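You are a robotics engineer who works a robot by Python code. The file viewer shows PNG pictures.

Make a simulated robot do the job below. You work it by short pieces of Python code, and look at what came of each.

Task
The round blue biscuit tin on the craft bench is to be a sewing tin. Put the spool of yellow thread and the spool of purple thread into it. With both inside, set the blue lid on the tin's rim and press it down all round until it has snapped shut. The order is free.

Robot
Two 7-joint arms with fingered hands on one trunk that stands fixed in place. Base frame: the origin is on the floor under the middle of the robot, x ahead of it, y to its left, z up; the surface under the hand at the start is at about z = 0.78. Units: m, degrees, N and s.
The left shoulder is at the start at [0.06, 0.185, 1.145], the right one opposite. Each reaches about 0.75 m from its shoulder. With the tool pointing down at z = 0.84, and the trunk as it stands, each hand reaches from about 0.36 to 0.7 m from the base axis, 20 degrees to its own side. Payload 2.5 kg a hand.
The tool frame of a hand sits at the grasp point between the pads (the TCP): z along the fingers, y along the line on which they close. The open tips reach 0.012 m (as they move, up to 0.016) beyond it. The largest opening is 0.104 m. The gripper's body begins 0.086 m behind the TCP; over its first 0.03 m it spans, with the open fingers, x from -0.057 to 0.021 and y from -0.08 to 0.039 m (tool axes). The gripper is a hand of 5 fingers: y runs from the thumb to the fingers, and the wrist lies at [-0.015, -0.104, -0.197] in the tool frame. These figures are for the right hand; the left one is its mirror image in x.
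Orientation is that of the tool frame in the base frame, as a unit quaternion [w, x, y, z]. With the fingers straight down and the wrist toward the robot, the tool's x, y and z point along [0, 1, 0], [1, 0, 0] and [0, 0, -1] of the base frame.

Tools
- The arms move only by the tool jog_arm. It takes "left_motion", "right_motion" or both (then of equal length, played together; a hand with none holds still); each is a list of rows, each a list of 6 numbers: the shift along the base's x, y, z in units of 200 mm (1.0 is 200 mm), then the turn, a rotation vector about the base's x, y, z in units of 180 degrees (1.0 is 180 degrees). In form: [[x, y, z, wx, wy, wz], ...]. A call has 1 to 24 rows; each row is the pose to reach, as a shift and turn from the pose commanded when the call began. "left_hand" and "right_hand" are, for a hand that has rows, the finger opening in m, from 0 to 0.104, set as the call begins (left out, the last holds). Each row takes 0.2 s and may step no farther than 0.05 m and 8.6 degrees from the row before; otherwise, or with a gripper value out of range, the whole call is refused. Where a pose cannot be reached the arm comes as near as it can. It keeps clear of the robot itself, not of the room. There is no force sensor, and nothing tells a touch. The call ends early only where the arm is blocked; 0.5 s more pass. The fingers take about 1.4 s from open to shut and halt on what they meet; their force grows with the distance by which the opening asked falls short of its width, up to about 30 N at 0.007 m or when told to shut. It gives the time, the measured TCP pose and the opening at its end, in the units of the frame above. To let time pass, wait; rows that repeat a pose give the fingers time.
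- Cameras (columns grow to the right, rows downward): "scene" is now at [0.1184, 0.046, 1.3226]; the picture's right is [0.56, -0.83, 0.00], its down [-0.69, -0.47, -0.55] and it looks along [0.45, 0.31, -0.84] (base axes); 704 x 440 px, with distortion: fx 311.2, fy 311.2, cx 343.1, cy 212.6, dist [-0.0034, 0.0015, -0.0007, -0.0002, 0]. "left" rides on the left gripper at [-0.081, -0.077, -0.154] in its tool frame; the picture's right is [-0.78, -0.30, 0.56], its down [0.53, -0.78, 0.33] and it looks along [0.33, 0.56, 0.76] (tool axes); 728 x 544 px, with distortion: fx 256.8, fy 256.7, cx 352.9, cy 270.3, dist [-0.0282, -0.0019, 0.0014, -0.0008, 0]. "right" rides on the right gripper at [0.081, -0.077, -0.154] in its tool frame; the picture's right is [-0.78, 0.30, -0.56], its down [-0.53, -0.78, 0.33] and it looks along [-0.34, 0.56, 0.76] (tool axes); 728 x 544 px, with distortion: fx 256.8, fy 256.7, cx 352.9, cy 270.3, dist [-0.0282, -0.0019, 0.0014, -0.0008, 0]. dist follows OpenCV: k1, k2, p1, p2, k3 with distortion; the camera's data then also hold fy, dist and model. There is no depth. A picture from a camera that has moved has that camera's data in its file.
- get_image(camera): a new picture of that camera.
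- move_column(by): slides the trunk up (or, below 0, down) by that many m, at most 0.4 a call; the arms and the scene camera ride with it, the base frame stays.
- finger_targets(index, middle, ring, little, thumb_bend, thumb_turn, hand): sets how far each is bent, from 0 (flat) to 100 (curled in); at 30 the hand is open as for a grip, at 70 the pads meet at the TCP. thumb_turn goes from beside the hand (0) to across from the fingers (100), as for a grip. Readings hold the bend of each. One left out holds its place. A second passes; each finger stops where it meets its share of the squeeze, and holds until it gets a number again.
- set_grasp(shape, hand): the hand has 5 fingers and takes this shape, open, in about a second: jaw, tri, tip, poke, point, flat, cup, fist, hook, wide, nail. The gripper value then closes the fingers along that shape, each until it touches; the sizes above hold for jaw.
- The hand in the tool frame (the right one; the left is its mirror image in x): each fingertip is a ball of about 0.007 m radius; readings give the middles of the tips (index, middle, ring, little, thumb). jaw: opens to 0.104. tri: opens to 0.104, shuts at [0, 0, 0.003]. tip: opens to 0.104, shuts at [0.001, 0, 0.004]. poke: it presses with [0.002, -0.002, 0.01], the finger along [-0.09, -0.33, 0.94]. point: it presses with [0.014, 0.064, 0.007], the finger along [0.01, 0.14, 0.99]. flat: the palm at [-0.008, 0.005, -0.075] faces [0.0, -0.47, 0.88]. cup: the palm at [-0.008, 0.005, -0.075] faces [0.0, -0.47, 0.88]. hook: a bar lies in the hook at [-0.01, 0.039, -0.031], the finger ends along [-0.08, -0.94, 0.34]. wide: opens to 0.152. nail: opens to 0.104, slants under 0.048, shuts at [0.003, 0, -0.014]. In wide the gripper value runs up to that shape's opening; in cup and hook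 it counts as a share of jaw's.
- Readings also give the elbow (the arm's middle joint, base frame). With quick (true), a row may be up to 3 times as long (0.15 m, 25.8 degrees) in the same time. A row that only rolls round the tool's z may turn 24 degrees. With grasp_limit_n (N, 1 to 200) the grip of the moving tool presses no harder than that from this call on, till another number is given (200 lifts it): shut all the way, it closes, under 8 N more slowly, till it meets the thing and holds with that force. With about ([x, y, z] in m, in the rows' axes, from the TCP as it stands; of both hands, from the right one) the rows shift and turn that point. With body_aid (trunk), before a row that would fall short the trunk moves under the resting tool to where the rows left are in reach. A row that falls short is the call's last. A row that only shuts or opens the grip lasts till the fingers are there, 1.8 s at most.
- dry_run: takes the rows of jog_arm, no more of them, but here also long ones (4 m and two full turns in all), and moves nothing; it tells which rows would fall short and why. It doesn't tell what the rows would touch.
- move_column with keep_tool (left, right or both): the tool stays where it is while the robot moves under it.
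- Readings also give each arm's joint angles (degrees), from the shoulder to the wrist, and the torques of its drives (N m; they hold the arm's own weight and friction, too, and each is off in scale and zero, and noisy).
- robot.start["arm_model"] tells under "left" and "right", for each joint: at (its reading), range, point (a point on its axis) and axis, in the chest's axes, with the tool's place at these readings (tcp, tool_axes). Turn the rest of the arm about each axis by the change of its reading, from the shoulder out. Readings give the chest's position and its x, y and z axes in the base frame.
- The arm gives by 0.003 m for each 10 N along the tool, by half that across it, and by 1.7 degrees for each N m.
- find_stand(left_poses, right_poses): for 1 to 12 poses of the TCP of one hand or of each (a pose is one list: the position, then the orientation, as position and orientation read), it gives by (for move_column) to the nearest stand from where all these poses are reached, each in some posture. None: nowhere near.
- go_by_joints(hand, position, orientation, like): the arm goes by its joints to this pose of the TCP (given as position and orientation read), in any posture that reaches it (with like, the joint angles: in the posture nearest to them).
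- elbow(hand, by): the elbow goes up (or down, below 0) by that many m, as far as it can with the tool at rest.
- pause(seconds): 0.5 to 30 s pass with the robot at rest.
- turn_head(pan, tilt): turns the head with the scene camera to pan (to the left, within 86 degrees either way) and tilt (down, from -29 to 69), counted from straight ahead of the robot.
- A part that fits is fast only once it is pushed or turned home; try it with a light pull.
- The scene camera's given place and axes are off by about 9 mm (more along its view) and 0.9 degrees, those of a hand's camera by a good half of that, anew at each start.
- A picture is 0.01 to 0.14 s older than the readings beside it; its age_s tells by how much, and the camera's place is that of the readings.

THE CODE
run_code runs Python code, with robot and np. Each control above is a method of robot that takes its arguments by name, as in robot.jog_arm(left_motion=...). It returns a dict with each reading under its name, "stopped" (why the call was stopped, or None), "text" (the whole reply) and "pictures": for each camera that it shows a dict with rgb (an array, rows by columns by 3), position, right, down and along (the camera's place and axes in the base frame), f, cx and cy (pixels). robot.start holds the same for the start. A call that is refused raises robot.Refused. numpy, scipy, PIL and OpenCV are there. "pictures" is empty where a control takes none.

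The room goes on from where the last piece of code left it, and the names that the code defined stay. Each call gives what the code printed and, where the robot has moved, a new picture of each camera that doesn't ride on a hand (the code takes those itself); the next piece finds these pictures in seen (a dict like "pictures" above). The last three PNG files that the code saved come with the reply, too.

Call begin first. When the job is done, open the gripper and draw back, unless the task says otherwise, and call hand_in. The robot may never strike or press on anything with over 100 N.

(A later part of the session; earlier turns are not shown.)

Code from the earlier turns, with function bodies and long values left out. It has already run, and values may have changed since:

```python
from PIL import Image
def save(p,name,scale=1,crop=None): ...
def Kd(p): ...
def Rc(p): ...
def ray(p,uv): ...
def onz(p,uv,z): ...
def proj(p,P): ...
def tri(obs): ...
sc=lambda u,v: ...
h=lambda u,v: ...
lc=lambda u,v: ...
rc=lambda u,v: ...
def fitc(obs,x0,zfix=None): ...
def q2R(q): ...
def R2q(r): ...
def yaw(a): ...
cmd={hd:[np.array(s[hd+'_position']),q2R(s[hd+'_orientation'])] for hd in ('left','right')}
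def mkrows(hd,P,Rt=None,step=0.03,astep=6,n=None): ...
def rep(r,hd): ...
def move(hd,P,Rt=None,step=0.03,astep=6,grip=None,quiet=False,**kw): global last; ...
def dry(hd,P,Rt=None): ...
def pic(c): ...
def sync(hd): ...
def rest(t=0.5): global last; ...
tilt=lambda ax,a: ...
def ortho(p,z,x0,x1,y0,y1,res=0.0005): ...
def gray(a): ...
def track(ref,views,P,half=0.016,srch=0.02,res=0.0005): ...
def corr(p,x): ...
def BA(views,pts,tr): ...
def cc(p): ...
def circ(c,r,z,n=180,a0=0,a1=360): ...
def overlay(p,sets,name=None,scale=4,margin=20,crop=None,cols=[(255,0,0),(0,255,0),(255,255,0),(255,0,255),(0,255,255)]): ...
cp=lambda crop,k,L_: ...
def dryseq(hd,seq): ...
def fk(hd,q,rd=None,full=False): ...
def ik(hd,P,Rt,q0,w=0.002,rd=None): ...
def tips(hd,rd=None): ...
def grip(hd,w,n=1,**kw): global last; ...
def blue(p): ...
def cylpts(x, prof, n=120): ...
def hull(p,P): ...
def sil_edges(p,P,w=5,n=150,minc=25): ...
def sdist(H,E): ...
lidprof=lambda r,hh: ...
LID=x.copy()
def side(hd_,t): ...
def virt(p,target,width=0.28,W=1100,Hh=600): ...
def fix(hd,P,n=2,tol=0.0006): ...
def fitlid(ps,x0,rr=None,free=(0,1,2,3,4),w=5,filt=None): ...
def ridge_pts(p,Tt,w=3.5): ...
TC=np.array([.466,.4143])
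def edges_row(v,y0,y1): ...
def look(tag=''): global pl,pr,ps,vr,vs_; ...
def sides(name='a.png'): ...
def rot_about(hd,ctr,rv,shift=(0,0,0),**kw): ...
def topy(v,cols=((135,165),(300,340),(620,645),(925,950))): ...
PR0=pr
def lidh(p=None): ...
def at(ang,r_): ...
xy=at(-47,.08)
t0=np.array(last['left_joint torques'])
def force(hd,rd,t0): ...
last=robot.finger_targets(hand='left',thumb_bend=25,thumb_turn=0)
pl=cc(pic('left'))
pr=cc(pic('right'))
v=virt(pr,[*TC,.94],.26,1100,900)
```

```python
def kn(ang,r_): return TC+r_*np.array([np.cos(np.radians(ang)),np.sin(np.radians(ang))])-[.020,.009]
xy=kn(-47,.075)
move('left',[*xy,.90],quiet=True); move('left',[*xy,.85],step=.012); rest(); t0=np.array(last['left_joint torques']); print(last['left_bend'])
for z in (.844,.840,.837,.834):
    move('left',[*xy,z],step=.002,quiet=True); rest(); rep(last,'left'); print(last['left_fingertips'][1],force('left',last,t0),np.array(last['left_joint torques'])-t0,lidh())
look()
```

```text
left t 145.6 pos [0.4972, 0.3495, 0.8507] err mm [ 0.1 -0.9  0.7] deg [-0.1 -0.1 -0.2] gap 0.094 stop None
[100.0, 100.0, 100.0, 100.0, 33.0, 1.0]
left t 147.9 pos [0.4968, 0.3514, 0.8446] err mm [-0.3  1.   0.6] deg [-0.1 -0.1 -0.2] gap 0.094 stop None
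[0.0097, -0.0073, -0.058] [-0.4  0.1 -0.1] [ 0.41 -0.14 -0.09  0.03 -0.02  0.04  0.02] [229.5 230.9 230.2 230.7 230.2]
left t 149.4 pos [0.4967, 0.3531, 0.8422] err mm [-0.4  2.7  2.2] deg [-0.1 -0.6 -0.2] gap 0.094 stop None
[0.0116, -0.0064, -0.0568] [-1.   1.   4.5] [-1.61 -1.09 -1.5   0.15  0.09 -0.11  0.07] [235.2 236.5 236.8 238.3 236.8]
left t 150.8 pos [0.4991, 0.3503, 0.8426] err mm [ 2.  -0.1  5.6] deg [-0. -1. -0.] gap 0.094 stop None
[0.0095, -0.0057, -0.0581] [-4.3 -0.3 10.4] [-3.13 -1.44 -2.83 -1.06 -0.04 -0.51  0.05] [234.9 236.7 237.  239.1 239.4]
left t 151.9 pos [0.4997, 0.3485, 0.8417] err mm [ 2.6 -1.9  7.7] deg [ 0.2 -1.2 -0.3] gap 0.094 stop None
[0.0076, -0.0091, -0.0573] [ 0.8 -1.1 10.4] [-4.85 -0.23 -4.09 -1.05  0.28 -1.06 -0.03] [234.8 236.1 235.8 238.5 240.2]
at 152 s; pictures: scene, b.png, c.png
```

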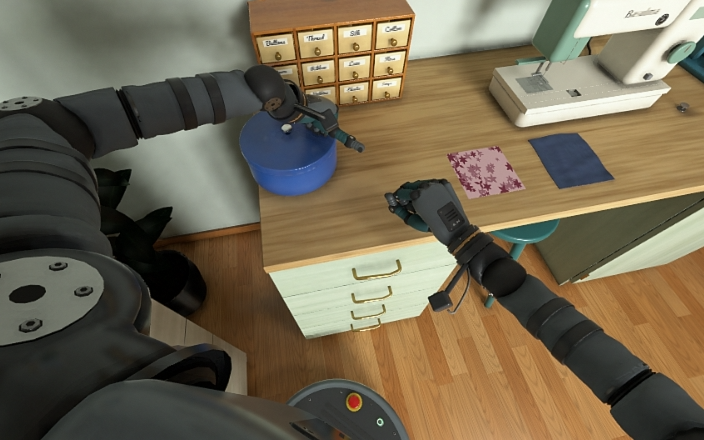

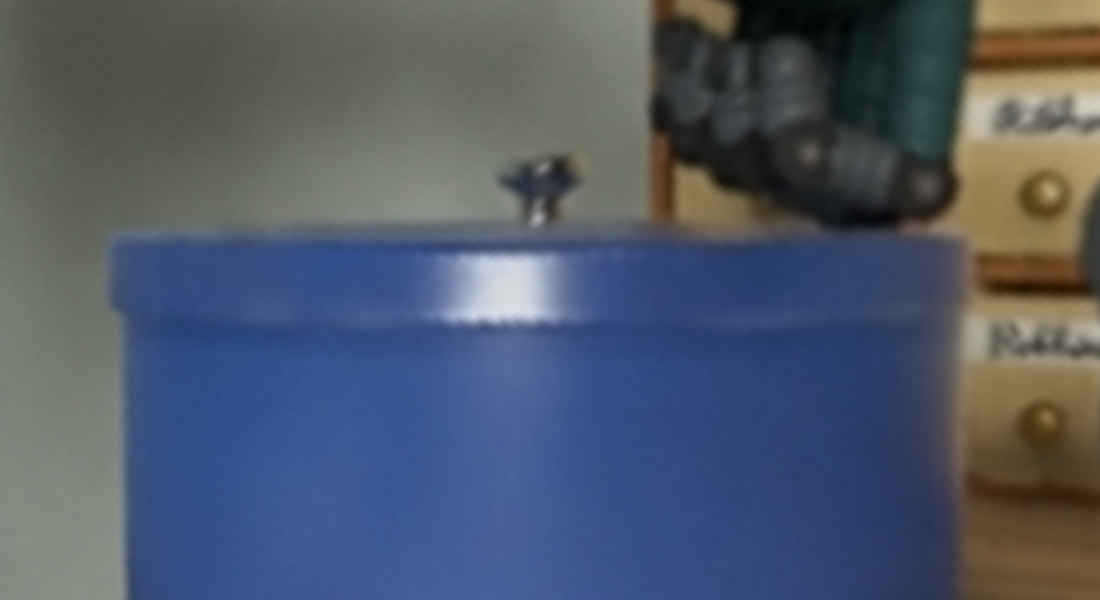

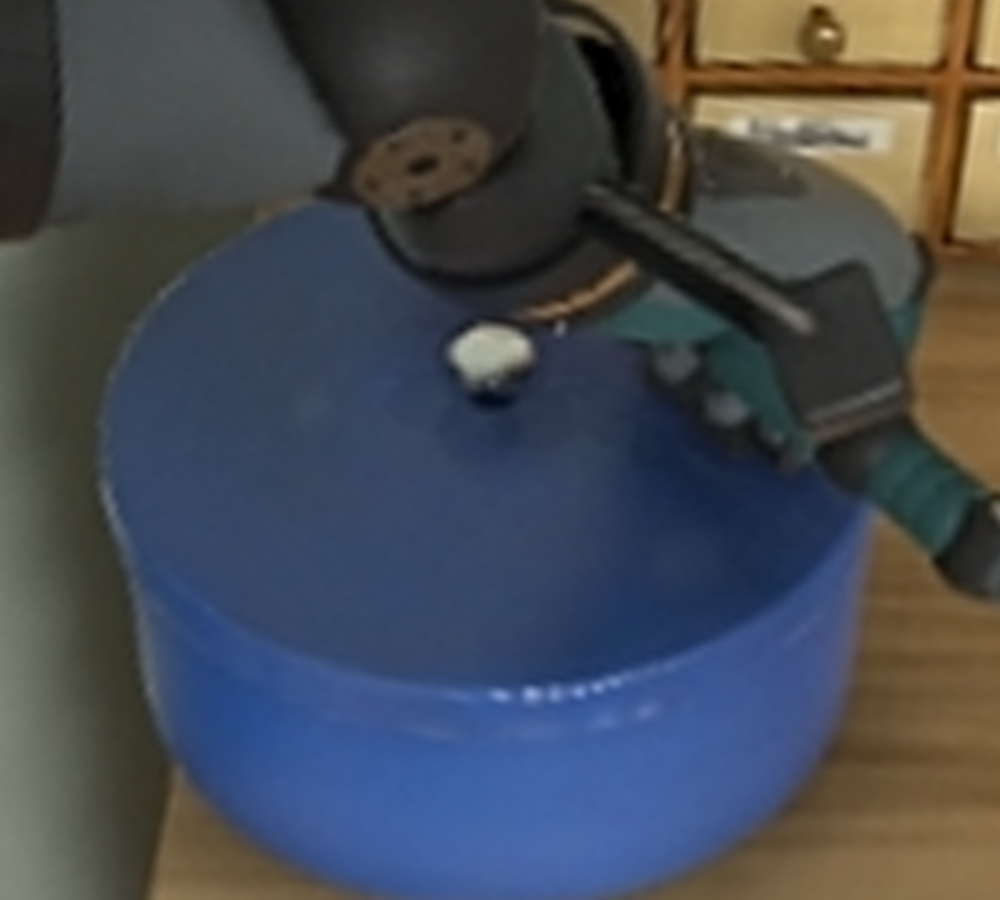

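```python
def lidh(p=None):
    p=p or cc(pic('right')); v=virt(p,[*TC,.83],.26,1100,800); A=v['rgb'].astype(float); o=[]; bt=[]
    for a,b in ((140,190),(250,330),(380,430),(620,700),(880,930)):
        c=A[:,a:b].mean(1); bl=c[:,2]-(c[:,0]+c[:,1])/2; hi=bl[275:295].mean(); lo=bl[215:228].mean(); mid=(hi+lo)/2
        k=222+np.where(bl[222:300]>mid)[0][0]; o.append(k-1+(mid-bl[k-1])/(bl[k]-bl[k-1]))
    c=A[:,350:750].mean(1); bl=c[:,2]-(c[:,0]+c[:,1])/2; mid=(bl[620:650].mean()+bl[760:790].mean())/2; k=650+np.where(bl[650:]<mid)[0][0]; b=k-1+(mid-bl[k-1])/(bl[k]-bl[k-1])
    return np.round(b-np.array(o),1)
print('ref',lidh(PR0),'now',lidh()); save(virt(pr,[*TC,.83],.26,1100,800),'a.png')
def push_to(xy,z,t0,step=.002):
    e=np.array(last['left_position'][:2])-xy
    nxy=cmd['left'][0][:2]-0.6*e
    nxy=xy+np.clip(nxy-xy,-.008,.008)
    move('left',[*nxy,z],step=step,quiet=True); rest(); F=force('left',last,t0)
    print('z',z,'pos-xy',np.round((np.array(last['left_position'][:2])-xy)*1000,1),'zpos',last['left_position'][2],'ang',np.round(np.degrees((q2R(last['left_orientation'])*cmd['left'][1].inv()).as_rotvec()),1),'F',F,'bend',last['left_bend'][:4],lidh())
    return F
for z in (.830,.826,.822):
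    F=push_to(xy,z,t0)
    if F[2]>35: break
look()
```

```text
ref [467.1 465.9 464.9 466.6 469.9] now [465.6 464.4 464.6 464.8 460.9]
z 0.83 pos-xy [ 3.1 -1.8] zpos 0.8414 ang [ 0.2 -1.8 -0.3] F [ 1.1 -1.7 15.7] bend [100.0, 100.0, 100.0, 100.0] [467.3 464.8 465.1 463.7 460.7]
z 0.826 pos-xy [ 3.  -1.6] zpos 0.8412 ang [ 0.3 -1.9 -0.5] F [ 1.1 -3.3 20.2] bend [100.0, 100.0, 100.0, 100.0] [465.6 464.6 464.5 464.  462.1]
z 0.822 pos-xy [ 3.7 -0.5] zpos 0.8418 ang [ 0.2 -2.7 -0.5] F [ 4.8 -3.1 25.8] bend [100.0, 100.0, 100.0, 100.0] [466.1 465.4 463.9 464.5 463.1]
at 156 s; pictures: scene, a.png, b.png, c.png
```

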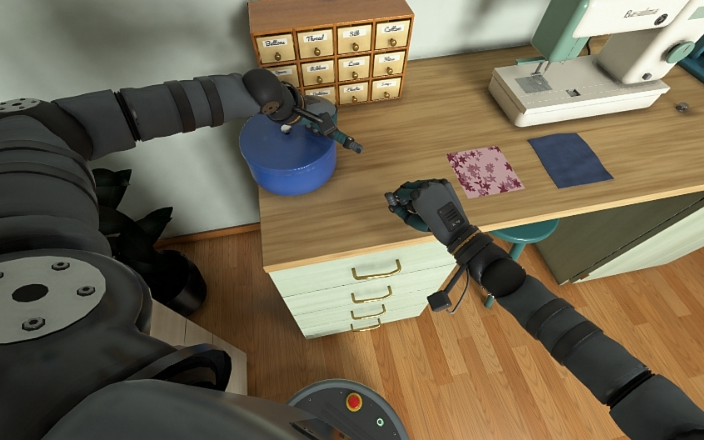

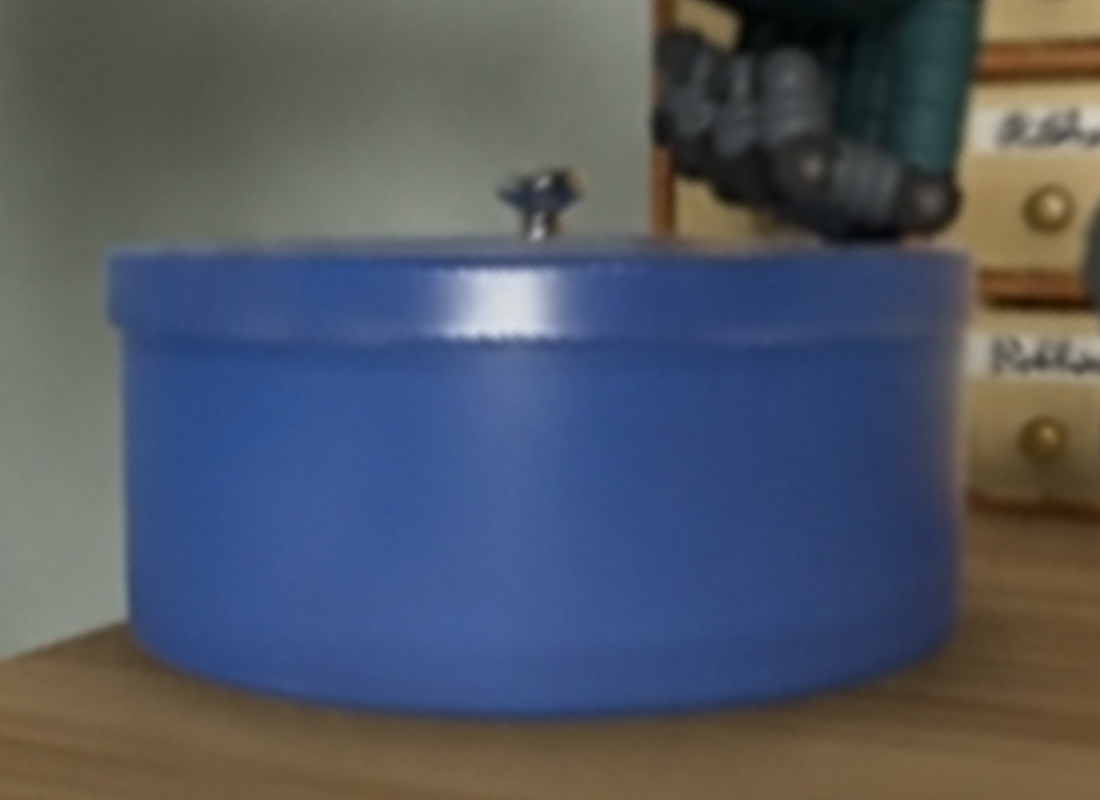

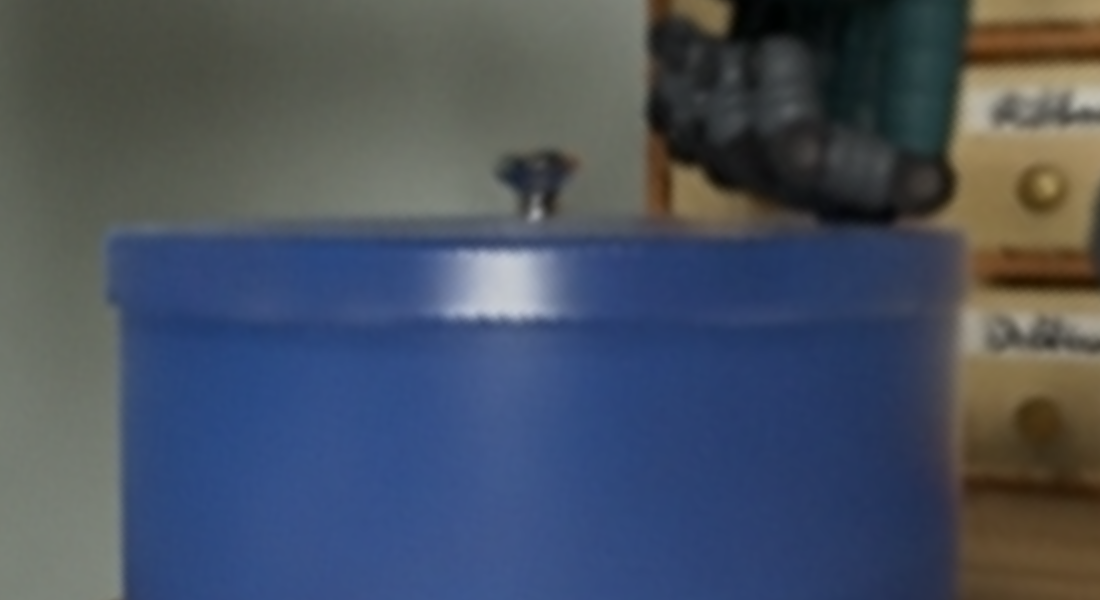

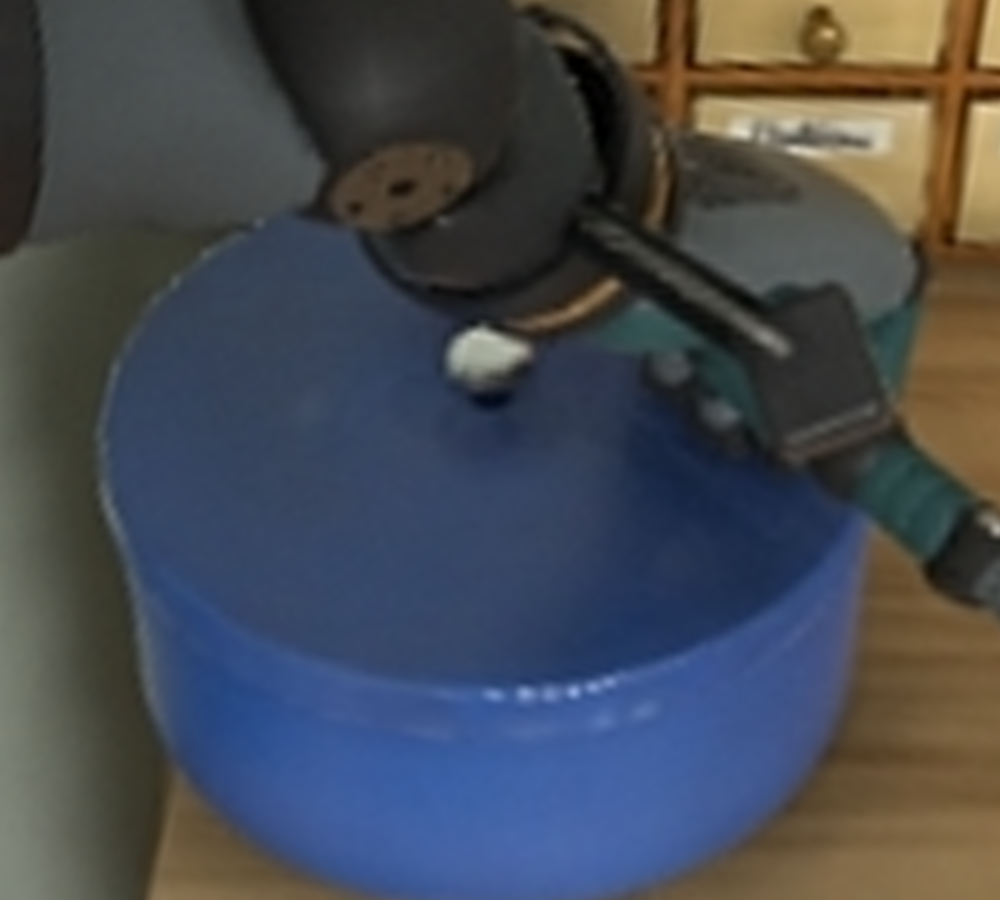

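```python
def push_to(xy,z,t0,step=.002,comp=.004):
    e=np.array(last['left_position'][:2])-xy
    nxy=cmd['left'][0][:2]-0.5*e
    nxy=xy+np.clip(nxy-xy,-comp,comp)
    move('left',[*nxy,z],step=step,quiet=True); rest(); F=force('left',last,t0)
    try: hh=lidh()
    except Exception as ex: hh=None
    print(' z',z,'pos-xy',np.round((np.array(last['left_position'][:2])-xy)*1000,1),'zpos',last['left_position'][2],'ang',np.round(np.degrees((q2R(last['left_orientation'])*cmd['left'][1].inv()).as_rotvec()),1),'F',F,hh)
    return F
def unpress(xy):
    move('left',[*xy,.848],step=.004,quiet=True); move('left',[*xy,.875],step=.015,quiet=True)
def press(ang,r_,Fmax=31,zs=(.838,.830,.823,.818,.815),comp=.004):
    xy=kn(ang,r_); print('press',ang,r_)
    move('left',[*xy,.875],step=.02,quiet=True); move('left',[*xy,.849],step=.008,quiet=True); rest(); t0=np.array(last['left_joint torques'])
    for z in zs:
        F=push_to(xy,z,t0,comp=comp)
        if F[2]>Fmax: break
    im=virt(cc(pic('right')),[*TC,.83],.28,700,520)['rgb']
    unpress(xy); return im
push_to(xy,.817,t0,comp=.006); unpress(xy); rest(); print(lidh())
ims=[press(-2,.075),press(43,.075)]
rest(); print(lidh()); Image.fromarray(np.hstack(ims)).save('a.png')
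```

```text
z 0.817 pos-xy [ 4.9 -0.5] zpos 0.8412 ang [ 0.3 -3.1 -0.6] F [ 3.2 -3.3 32.2] [467.7 466.1 464.5 464.  463.4]
[467.4 465.8 464.9 466.8 468.8]
press -2 0.075
 z 0.838 pos-xy [0.9 0. ] zpos 0.8429 ang [ 0.1 -0.6 -0.2] F [-1.5 -0.8  7.3] [467.2 465.7 465.6 465.8 465.6]
 z 0.83 pos-xy [3.  0.7] zpos 0.8429 ang [ 0.2 -1.6 -0.2] F [ 0.9  0.8 16.7] [467.4 465.7 464.7 466.  465.6]
 z 0.823 pos-xy [5.9 0.5] zpos 0.8404 ang [ 0.2 -2.3  0.2] F [ 1.8  2.5 24.7] [466.5 465.2 464.7 464.9 463.6]
 z 0.818 pos-xy [5.9 0.7] zpos 0.8422 ang [ 0.4 -2.8 -0. ] F [ 3.1  2.4 31.4] [466.9 464.8 465.1 466.  463.5]
press 43 0.075
 z 0.838 pos-xy [0.7 0.8] zpos 0.8419 ang [ 0.1 -0.6 -0. ] F [-0.9 -0.5  6.4] [467.4 466.  466.3 464.1 468.5]
 z 0.83 pos-xy [4.  0.1] zpos 0.8411 ang [ 0.2 -1.5 -0. ] F [ 1.4  1.2 14.9] [467.3 465.6 465.5 464.  468.8]
 z 0.823 pos-xy [ 4.6 -0. ] zpos 0.8395 ang [ 0.1 -2.  -0. ] F [ 4.2  1.9 22.4] [467.2 466.1 465.3 463.9 468.9]
 z 0.818 pos-xy [5.4 0.1] zpos 0.8391 ang [ 0.2 -2.7  0.1] F [ 3.9  1.  29.8] [467.3 465.5 466.5 464.6 470.2]
 z 0.815 pos-xy [5.1 0.5] zpos 0.8386 ang [ 0.2 -3.   0.2] F [ 4.6  1.6 32.6] [466.6 464.9 465.4 463.7 469.8]
[467.6 466.2 465.8 467.7 469.3]
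at 188 s; pictures: scene, a.png
```

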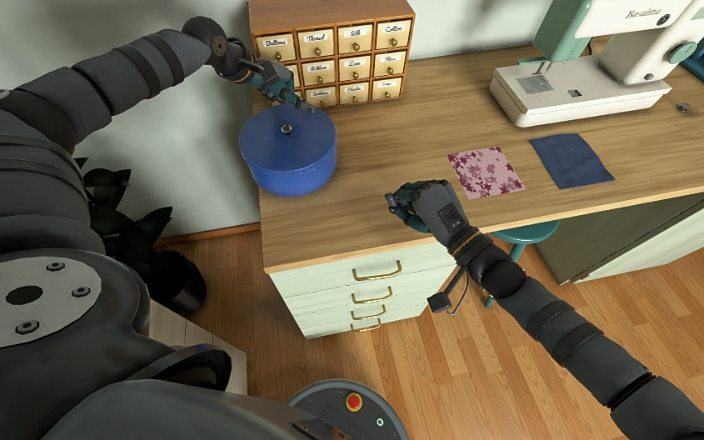

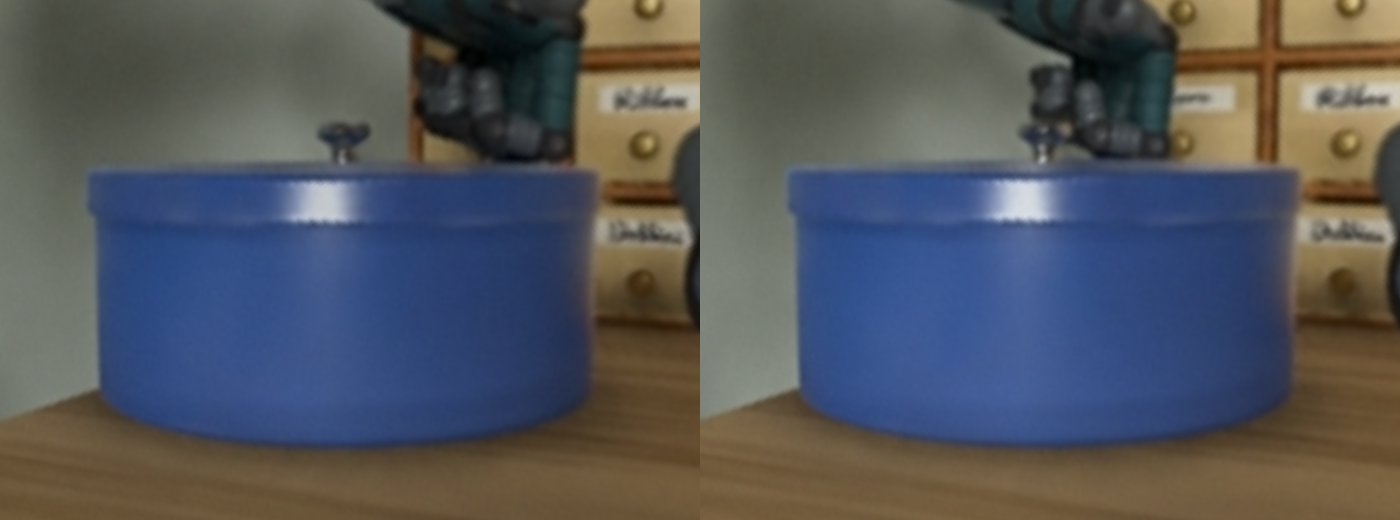

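```python
def press(ang,r_,Fmax=31,zs=(.840,.835,.829,.823,.818,.815),comp=.003):
    xy=kn(ang,r_); print('press',ang,r_)
    move('left',[*xy,.875],step=.02,quiet=True); move('left',[*xy,.849],step=.008,quiet=True); rest(); t0=np.array(last['left_joint torques'])
    for z in zs:
        F=push_to(xy,z,t0,comp=comp)
        if F[2]>Fmax: break
        if last['left_position'][2]<.8372: print('low!'); break
    im=virt(cc(pic('right')),[*TC,.83],.28,700,520)['rgb']
    unpress(xy); return im
ims=[press(88,.06),press(133,.043,comp=.001)]
rest(); print(lidh()); Image.fromarray(np.hstack(ims)).save('a.png')
```

```text
press 88 0.06
 z 0.84 pos-xy [ 1.5 -1.2] zpos 0.8426 ang [-0.2 -0.3 -0.2] F [ 0.8 -0.2  2.7] [467.4 466.2 467.3 466.6 469.5]
 z 0.835 pos-xy [ 2.7 -0.7] zpos 0.8417 ang [-0.2 -0.8 -0.2] F [ 0.8 -1.1  8.8] [467.2 466.  467.3 466.1 468.3]
 z 0.829 pos-xy [ 2.1 -0.5] zpos 0.8411 ang [-0.2 -1.8 -0.2] F [ 1.  -1.5 17.1] [466.9 465.6 466.2 465.6 470. ]
 z 0.823 pos-xy [ 2.6 -0.5] zpos 0.8408 ang [-0.2 -2.5  0.2] F [ 1.9 -1.5 23.1] [466.2 465.6 468.5 466.4 469.1]
 z 0.818 pos-xy [ 4.8 -0.4] zpos 0.8404 ang [-0.2 -3.1  0.2] F [ 2.5 -1.9 28.4] [466.5 465.1 467.  465.9 469.2]
 z 0.815 pos-xy [5.1 0.6] zpos 0.841 ang [-0.2 -3.7  0.2] F [ 1.2 -2.3 34.3] [468.  466.1 468.2 467.1 470.9]
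press 133 0.043
 z 0.84 pos-xy [ 0.7 -0.3] zpos 0.8432 ang [-0.  -0.3 -0.2] F [ 0.2 -0.3  3.6] [466.5 465.2 466.8 467.1 469.4]
 z 0.835 pos-xy [2.  0.7] zpos 0.8408 ang [ 0.2 -1.  -0.2] F [-1.4 -0.3 12.2] [466.5 465.1 466.9 466.9 469.5]
 z 0.829 pos-xy [ 3.1 -0.4] zpos 0.8422 ang [ 0.1 -1.5 -0. ] F [ 0.6  0.5 18.6] [466.3 464.4 466.6 466.3 469.6]
 z 0.823 pos-xy [ 4.4 -0. ] zpos 0.8396 ang [-0.  -2.6 -0.1] F [-2.4 -0.2 28.4] [465.2 463.9 467.5 466.2 470. ]
 z 0.818 pos-xy [ 6.4 -0.3] zpos 0.8388 ang [-0.1 -3.  -0. ] F [-2.1 -0.1 34.7] [465.8 463.6 467.1 465.7 469.7]
[467.  465.5 464.6 466.2 468.7]
at 217 s; pictures: scene, a.png
```

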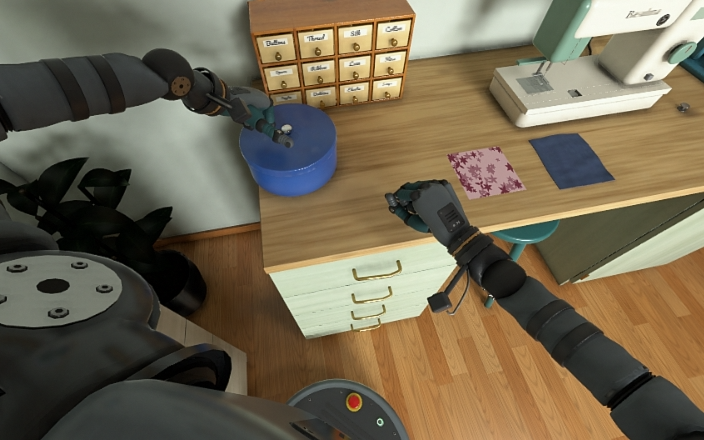

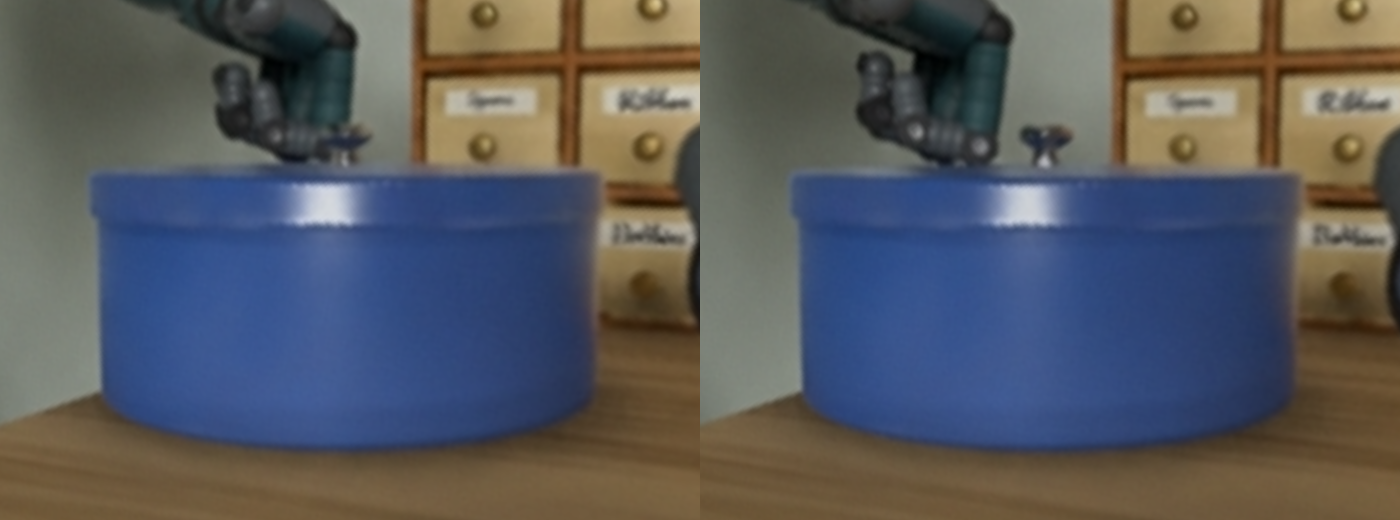

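```python
ims=[press(178,.065,comp=.001),press(223,.075),press(268,.075)]
move('left',[*TC,.94]); rest(); print(lidh()); Image.fromarray(np.hstack(ims)).resize((1575,390)).save('a.png')
```

```text
press 178 0.065
 z 0.84 pos-xy [-0.4  0.9] zpos 0.8407 ang [-0.1  0.1 -0.2] F [-1.1 -0.5  2.5] [464.4 464.6 465.3 465.4 468.7]
 z 0.835 pos-xy [2.1 0.3] zpos 0.8402 ang [-0.1 -0.9 -0.2] F [-1.3  0.5 11.2] [464.3 464.1 465.2 466.1 468.9]
 z 0.829 pos-xy [ 4.7 -0.6] zpos 0.8401 ang [-0.2 -1.6 -0.2] F [-2.1  1.6 19.8] [464.1 464.  463.8 464.2 468.3]
 z 0.823 pos-xy [4.4 0.2] zpos 0.8383 ang [-0.2 -2.4 -0. ] F [-2.2  1.6 29.3] [465.4 465.2 466.8 467.5 471.3]
 z 0.818 pos-xy [6.  0.6] zpos 0.8386 ang [-0.2 -2.7 -0.2] F [-2.9  2.1 36.2] [465.1 465.8 465.3 467.1 471.6]
press 223 0.075
 z 0.84 pos-xy [-2.1  0.3] zpos 0.8392 ang [ 0.1  0.1 -0.2] F [-1.5  0.3  1.7] [465.2 462.8 462.8 466.6 469.8]
 z 0.835 pos-xy [1.3 1.5] zpos 0.8375 ang [ 0.2 -0.5 -0.1] F [-3.3  1.6  9.9] [465.  462.3 462.  466.5 470. ]
 z 0.829 pos-xy [ 2.3 -1.1] zpos 0.837 ang [ 0.6 -1.3 -0. ] F [-4.7  2.1 19.9] [465.4 462.3 461.3 465.7 470.2]
low!
press 268 0.075
 z 0.84 pos-xy [-0.3  0.3] zpos 0.8402 ang [ 0.1 -0.1 -0.2] F [ 1.3 -0.1 -0.5] [467.5 466.  465.7 461.7 469.5]
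 z 0.835 pos-xy [0.5 0.4] zpos 0.839 ang [ 0.2 -0.6 -0.2] F [-2.7  0.3  7.7] [467.5 465.6 464.4 461.8 469.6]
 z 0.829 pos-xy [2.3 0.2] zpos 0.8382 ang [ 0.7 -1.4 -0.2] F [-4.1  1.5 15.6] [467.3 465.  463.6 460.5 470.1]
 z 0.823 pos-xy [4.2 0.2] zpos 0.8395 ang [ 1.  -1.8 -0.3] F [-2.2  2.3 22.6] [466.9 464.9 463.6 459.5 469.5]
 z 0.818 pos-xy [4.4 0.3] zpos 0.8392 ang [ 1.2 -2.2 -0.3] F [-0.3  3.2 29.3] [466.7 463.8 462.7 459.  468.6]
 z 0.815 pos-xy [4.6 0.4] zpos 0.8391 ang [ 1.4 -2.7 -0.2] F [ 0.1  2.6 32.9] [466.1 464.8 462.2 458.4 468.4]
left t 257.7 pos [0.465, 0.4138, 0.9405] err mm [-1.  -0.5  0.5] deg [-0.2 -0.  -0.2] gap 0.093 stop None
[467.7 466.  466.  466.5 468.9]
at 258 s; pictures: scene, a.png
```

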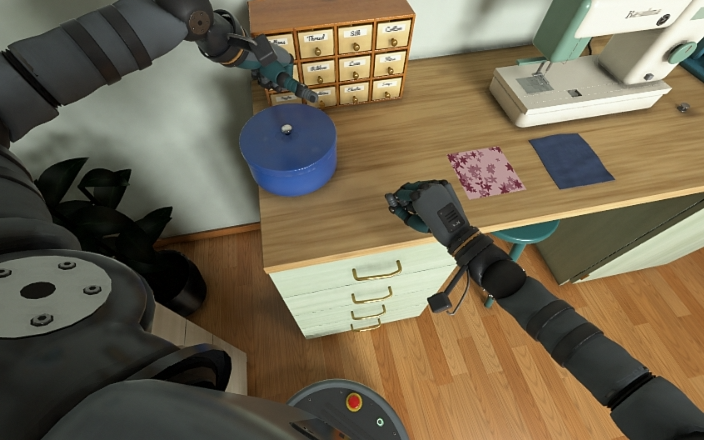

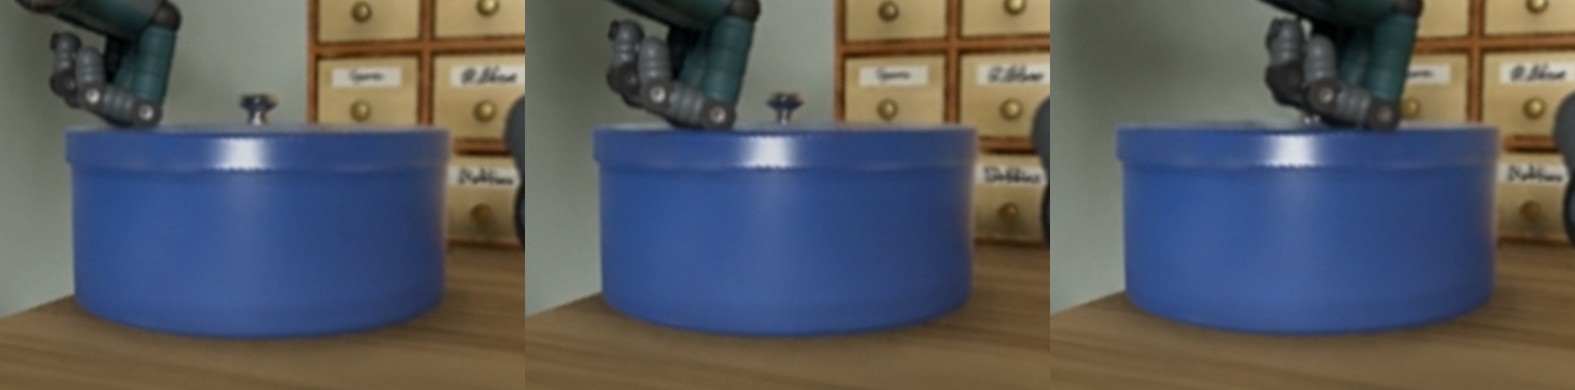

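```python
def press(ang,r_,Fmax=31,zs=(.838,.830,.823,.818,.815),comp=.003,low=.835):
    xy=kn(ang,r_); print('press',ang,r_)
    move('left',[*xy,.875],step=.02,quiet=True); move('left',[*xy,.849],step=.008,quiet=True); rest(); t0=np.array(last['left_joint torques'])
    for z in zs:
        F=push_to(xy,z,t0,comp=comp)
        if F[2]>Fmax: break
        if last['left_position'][2]<low: print('low!'); break
    im=virt(cc(pic('right')),[*TC,.83],.28,700,520)['rgb']
    unpress(xy); return im
im=press(223,.075)
move('left',[*TC,.95]); last=robot.set_grasp(shape='tri',hand='left'); rest(2.0); print(last['left_bend'],last['left_fingertips'])
grip('left',0.04); rest(); pl=cc(pic('left')); x=fitlid([pl],[*TC,.85,0,0],w=8); x=fitlid([pl],[*TC,.8497,0,0],w=8,free=(0,1))
overlay(pl,[circ(x,.011,.881,20),circ(x,LID[2],.867,90)],'a.png',scale=3); print(lidh())
```

```text
press 223 0.075
 z 0.838 pos-xy [-0.   0.4] zpos 0.8382 ang [ 0.1 -0.2 -0.2] F [0.9 0.1 2.8] [464.9 463.1 462.3 465.6 468.8]
 z 0.83 pos-xy [1.  0.2] zpos 0.8378 ang [ 0.6 -1.1 -0.2] F [-5.5 -0.4 17.8] [463.4 460.8 460.5 464.4 468.9]
 z 0.823 pos-xy [2.5 1.1] zpos 0.8368 ang [ 0.8 -1.9 -0.2] F [-3.8  1.7 27.1] [465.4 462.6 462.1 466.7 470.4]
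 z 0.818 pos-xy [2.7 1.1] zpos 0.8367 ang [ 0.9 -2.4 -0.1] F [-3.1  2.  33.5] [465.5 462.6 462.1 466.9 471.4]
left t 272.1 pos [0.4654, 0.4142, 0.9509] err mm [-0.6 -0.1  0.9] deg [-0.1  0.1 -0.2] gap 0.0927 stop None
[31.0, 30.0, 95.0, 97.0, 34.0, 97.0] [[-0.0085, 0.0579, 0.0033], [0.009, 0.0589, 0.0043], [0.024, -0.0077, -0.0561], [0.0355, -0.0079, -0.0613], [-0.0001, -0.0603, 0.002]]
left t 277.2 pos [0.4653, 0.4141, 0.9506] err mm [-0.7 -0.2  0.6] deg [-0.  -0.  -0.2] gap 0.0404 stop None
lid [0.4652 0.4141 0.8493] tilt deg [ 0.1592 -1.0054] [124] [0.1085 0.4301]
lid [0.4652 0.4139 0.8497] tilt deg [0. 0.] [124] [0.2017 0.5213]
a.png crop (304, 223, 537, 472) scale 3
[467.4 465.5 465.8 465.8 468.9]
at 278 s; pictures: scene, a.png
```

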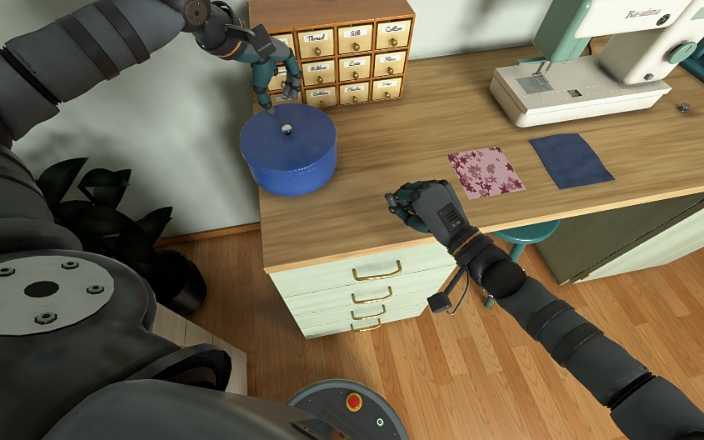

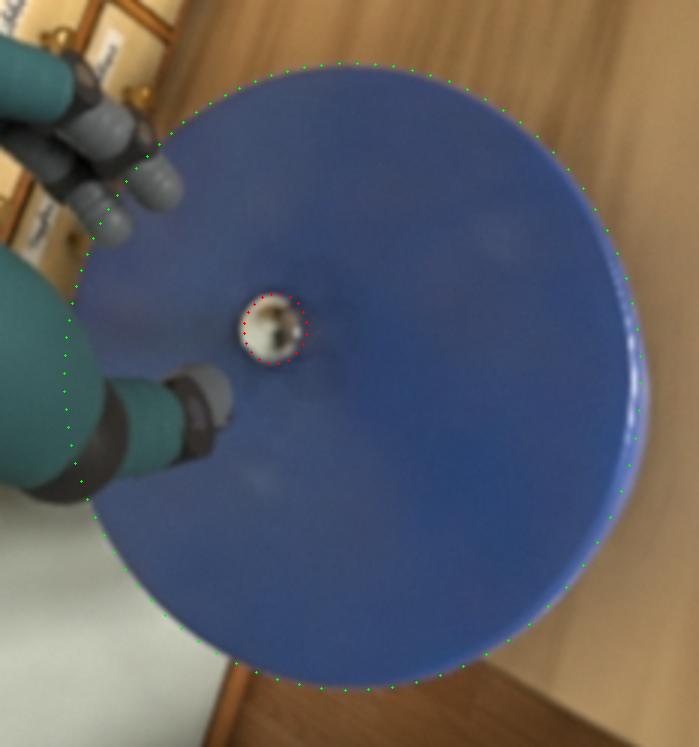

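```python
KK=np.array([.467,.4145])
move('left',[*KK,.895],step=.015,quiet=True); move('left',[*KK,.8808],step=.005); rest(); rep(last,'left')
grip('left',0.0,grasp_limit_n=15); rest(); t0=np.array(last['left_joint torques'])
ims=[virt(cc(pic('right')),[*TC,.83],.28,900,640)['rgb']]; print(lidh())
for dz in (.003,.003):
    move('left',cmd['left'][0]+[0,0,dz],step=.0015,quiet=True); rest(); rep(last,'left'); print(force('left',last,t0),lidh(),last['left_fingertips'][0])
ims.append(virt(cc(pic('right')),[*TC,.83],.28,900,640)['rgb'])
Image.fromarray(np.hstack(ims)).save('a.png')
```

```text
left t 279.8 pos [0.4657, 0.414, 0.8808] err mm [-1.3 -0.5  0. ] deg [-0.  -0.  -0.2] gap 0.0404 stop None
left t 280.3 pos [0.4658, 0.4136, 0.8808] err mm [-1.2 -0.9  0. ] deg [-0.1  0.1 -0.2] gap 0.0404 stop None
left t 281.0 pos [0.4651, 0.4143, 0.8805] err mm [-1.9 -0.2 -0.3] deg [-0.2  0.2 -0.2] gap 0.0249 stop None
[467.3 465.7 463.6 467.1 468.7]
left t 283.0 pos [0.4659, 0.4131, 0.8836] err mm [-1.1 -1.4 -0.2] deg [-0.2 -0.  -0.2] gap 0.0094 stop None
[ 0.6 -0.7 -4.8] [477.  478.3 478.1 478.1 479.3] [-0.0091, 0.0084, 0.0038]
left t 284.4 pos [0.4658, 0.4132, 0.8859] err mm [-1.2 -1.3 -0.9] deg [-0.2 -0.  -0.2] gap 0.0093 stop None
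[ 0.2 -0.2 -4. ] [486.9 488.7 490.6 487.9 488. ] [-0.0091, 0.0084, 0.0038]
at 284 s; pictures: scene, a.png
```

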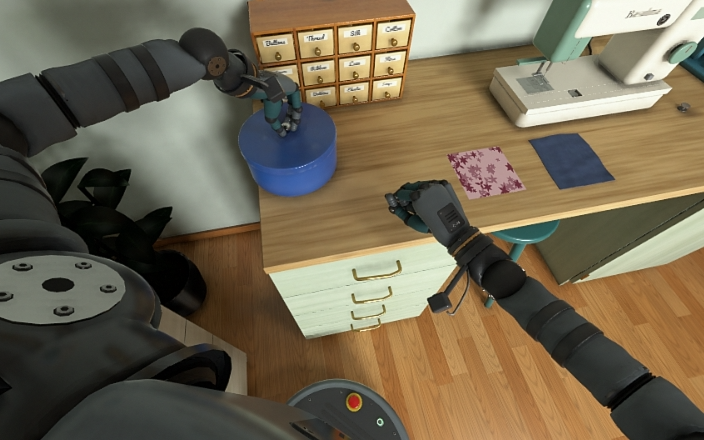

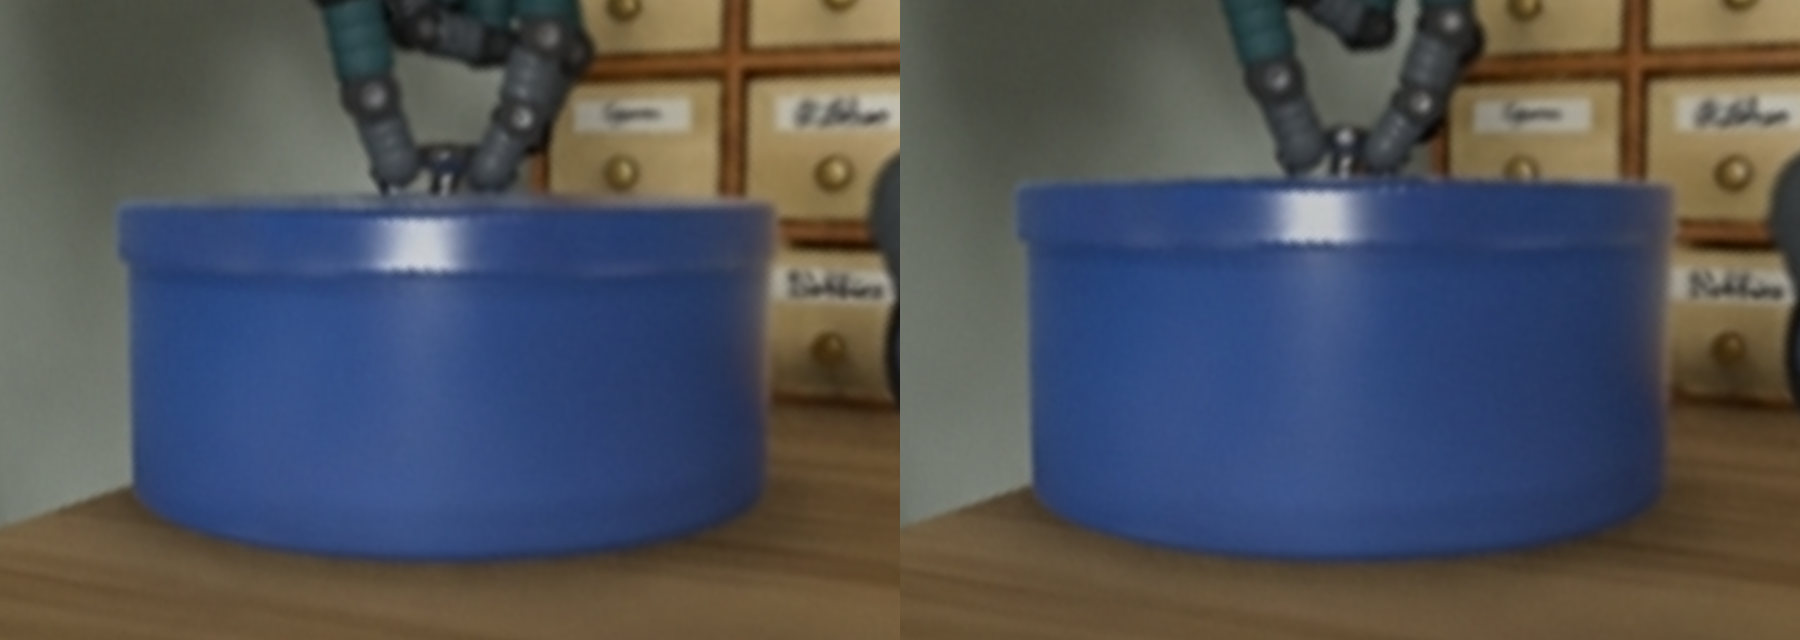

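```python
move('left',cmd['left'][0]+[0,0,-.0065],step=.0015,quiet=True); rest(); rep(last,'left'); print(lidh())
D=np.array([.684,-.73,0])
move('left',cmd['left'][0]+D*.008,step=.001,quiet=True); rest(); rep(last,'left'); print(lidh())
ims=[virt(cc(pic('right')),[*TC,.83],.28,900,640)['rgb']]
Image.fromarray(np.hstack(ims)).save('a.png')
```

```text
left t 286.1 pos [0.4663, 0.4142, 0.8807] err mm [-0.7 -0.3  0.4] deg [-0.  -0.  -0.2] gap 0.0093 stop None
[467.2 465.8 464.6 466.3 468.8]
left t 288.6 pos [0.4712, 0.4104, 0.8807] err mm [-1.3  1.7  0.4] deg [0.2 0.3 0.1] gap 0.0093 stop None
[469.1 466.6 465.8 467.6 469.4]
at 289 s; pictures: scene, a.png
```

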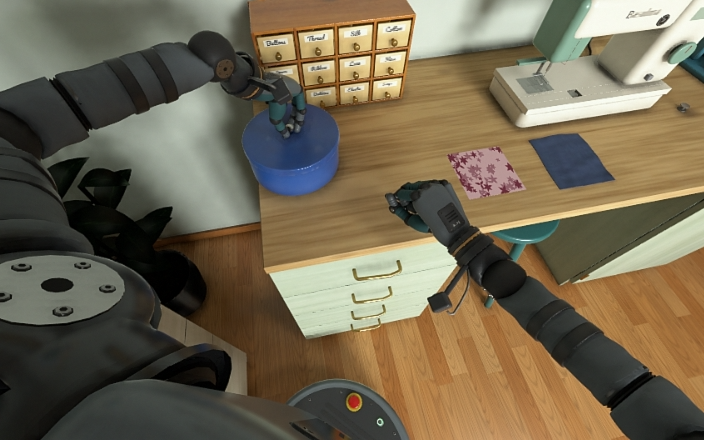

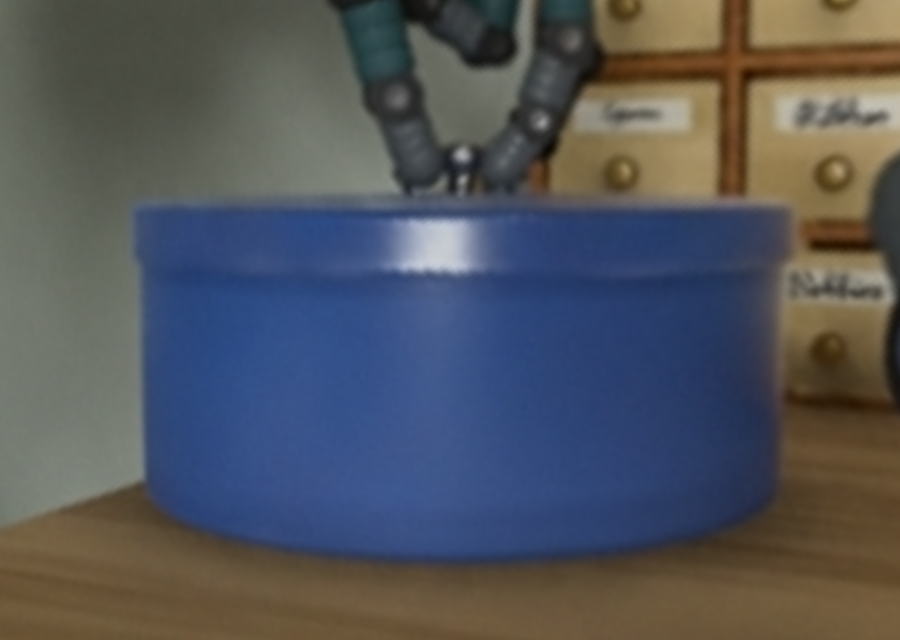

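```python
move('left',cmd['left'][0]+D*.018,step=.001,quiet=True); rest(); rep(last,'left')
move('left',cmd['left'][0]-D*.0025,step=.001,quiet=True); rest(); rep(last,'left')
grip('left',0.04); rest()
move('left',cmd['left'][0]+[0,0,.07],step=.012)
move('right',cmd['right'][0]+D*.022,step=.01); rest()
pl=cc(pic('left')); x=fitlid([pl],[*(TC+D[:2]*.022),.8497,0,0],w=8,free=(0,1))
TC0=TC.copy(); TC=x[:2]+[.0008,.0003]; print(TC,TC-TC0, lidh())
pr=cc(pic('right')); PR1=pr; save(virt(pr,[*TC,.83],.26,1100,800),'a.png'); save(pl,'b.png',1.3)
```

```text
left t 293.2 pos [0.4828, 0.3986, 0.8797] err mm [-2.   3.1 -0.6] deg [ 0.2  0.3 -0.2] gap 0.009 stop None
left t 294.3 pos [0.483, 0.399, 0.8797] err mm [-0.1  1.7 -0.6] deg [ 0.2  0.3 -0.2] gap 0.009 stop None
left t 296.0 pos [0.4837, 0.3962, 0.8817] err mm [ 0.6 -1.1  1.4] deg [-0.2 -0.  -0.2] gap 0.0464 stop None
left t 298.1 pos [0.4816, 0.3979, 0.9506] err mm [-1.5  0.6  0.3] deg [-0.1  0.1 -0.2] gap 0.0404 stop None
right t 299.1 pos [0.4724, 0.1428, 0.8449] err mm [-2.6 -1.1 -0.1] deg [ 0.1  0.  -0.2] gap 0.0 stop None
lid [0.4822 0.3975 0.8497] tilt deg [0. 0.] [123] [0.3512 0.8146]
[0.483  0.3978] [ 0.017  -0.0165] [465.6 464.3 463.  464.8 467.1]
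at 300 s; pictures: scene, a.png, b.png
```

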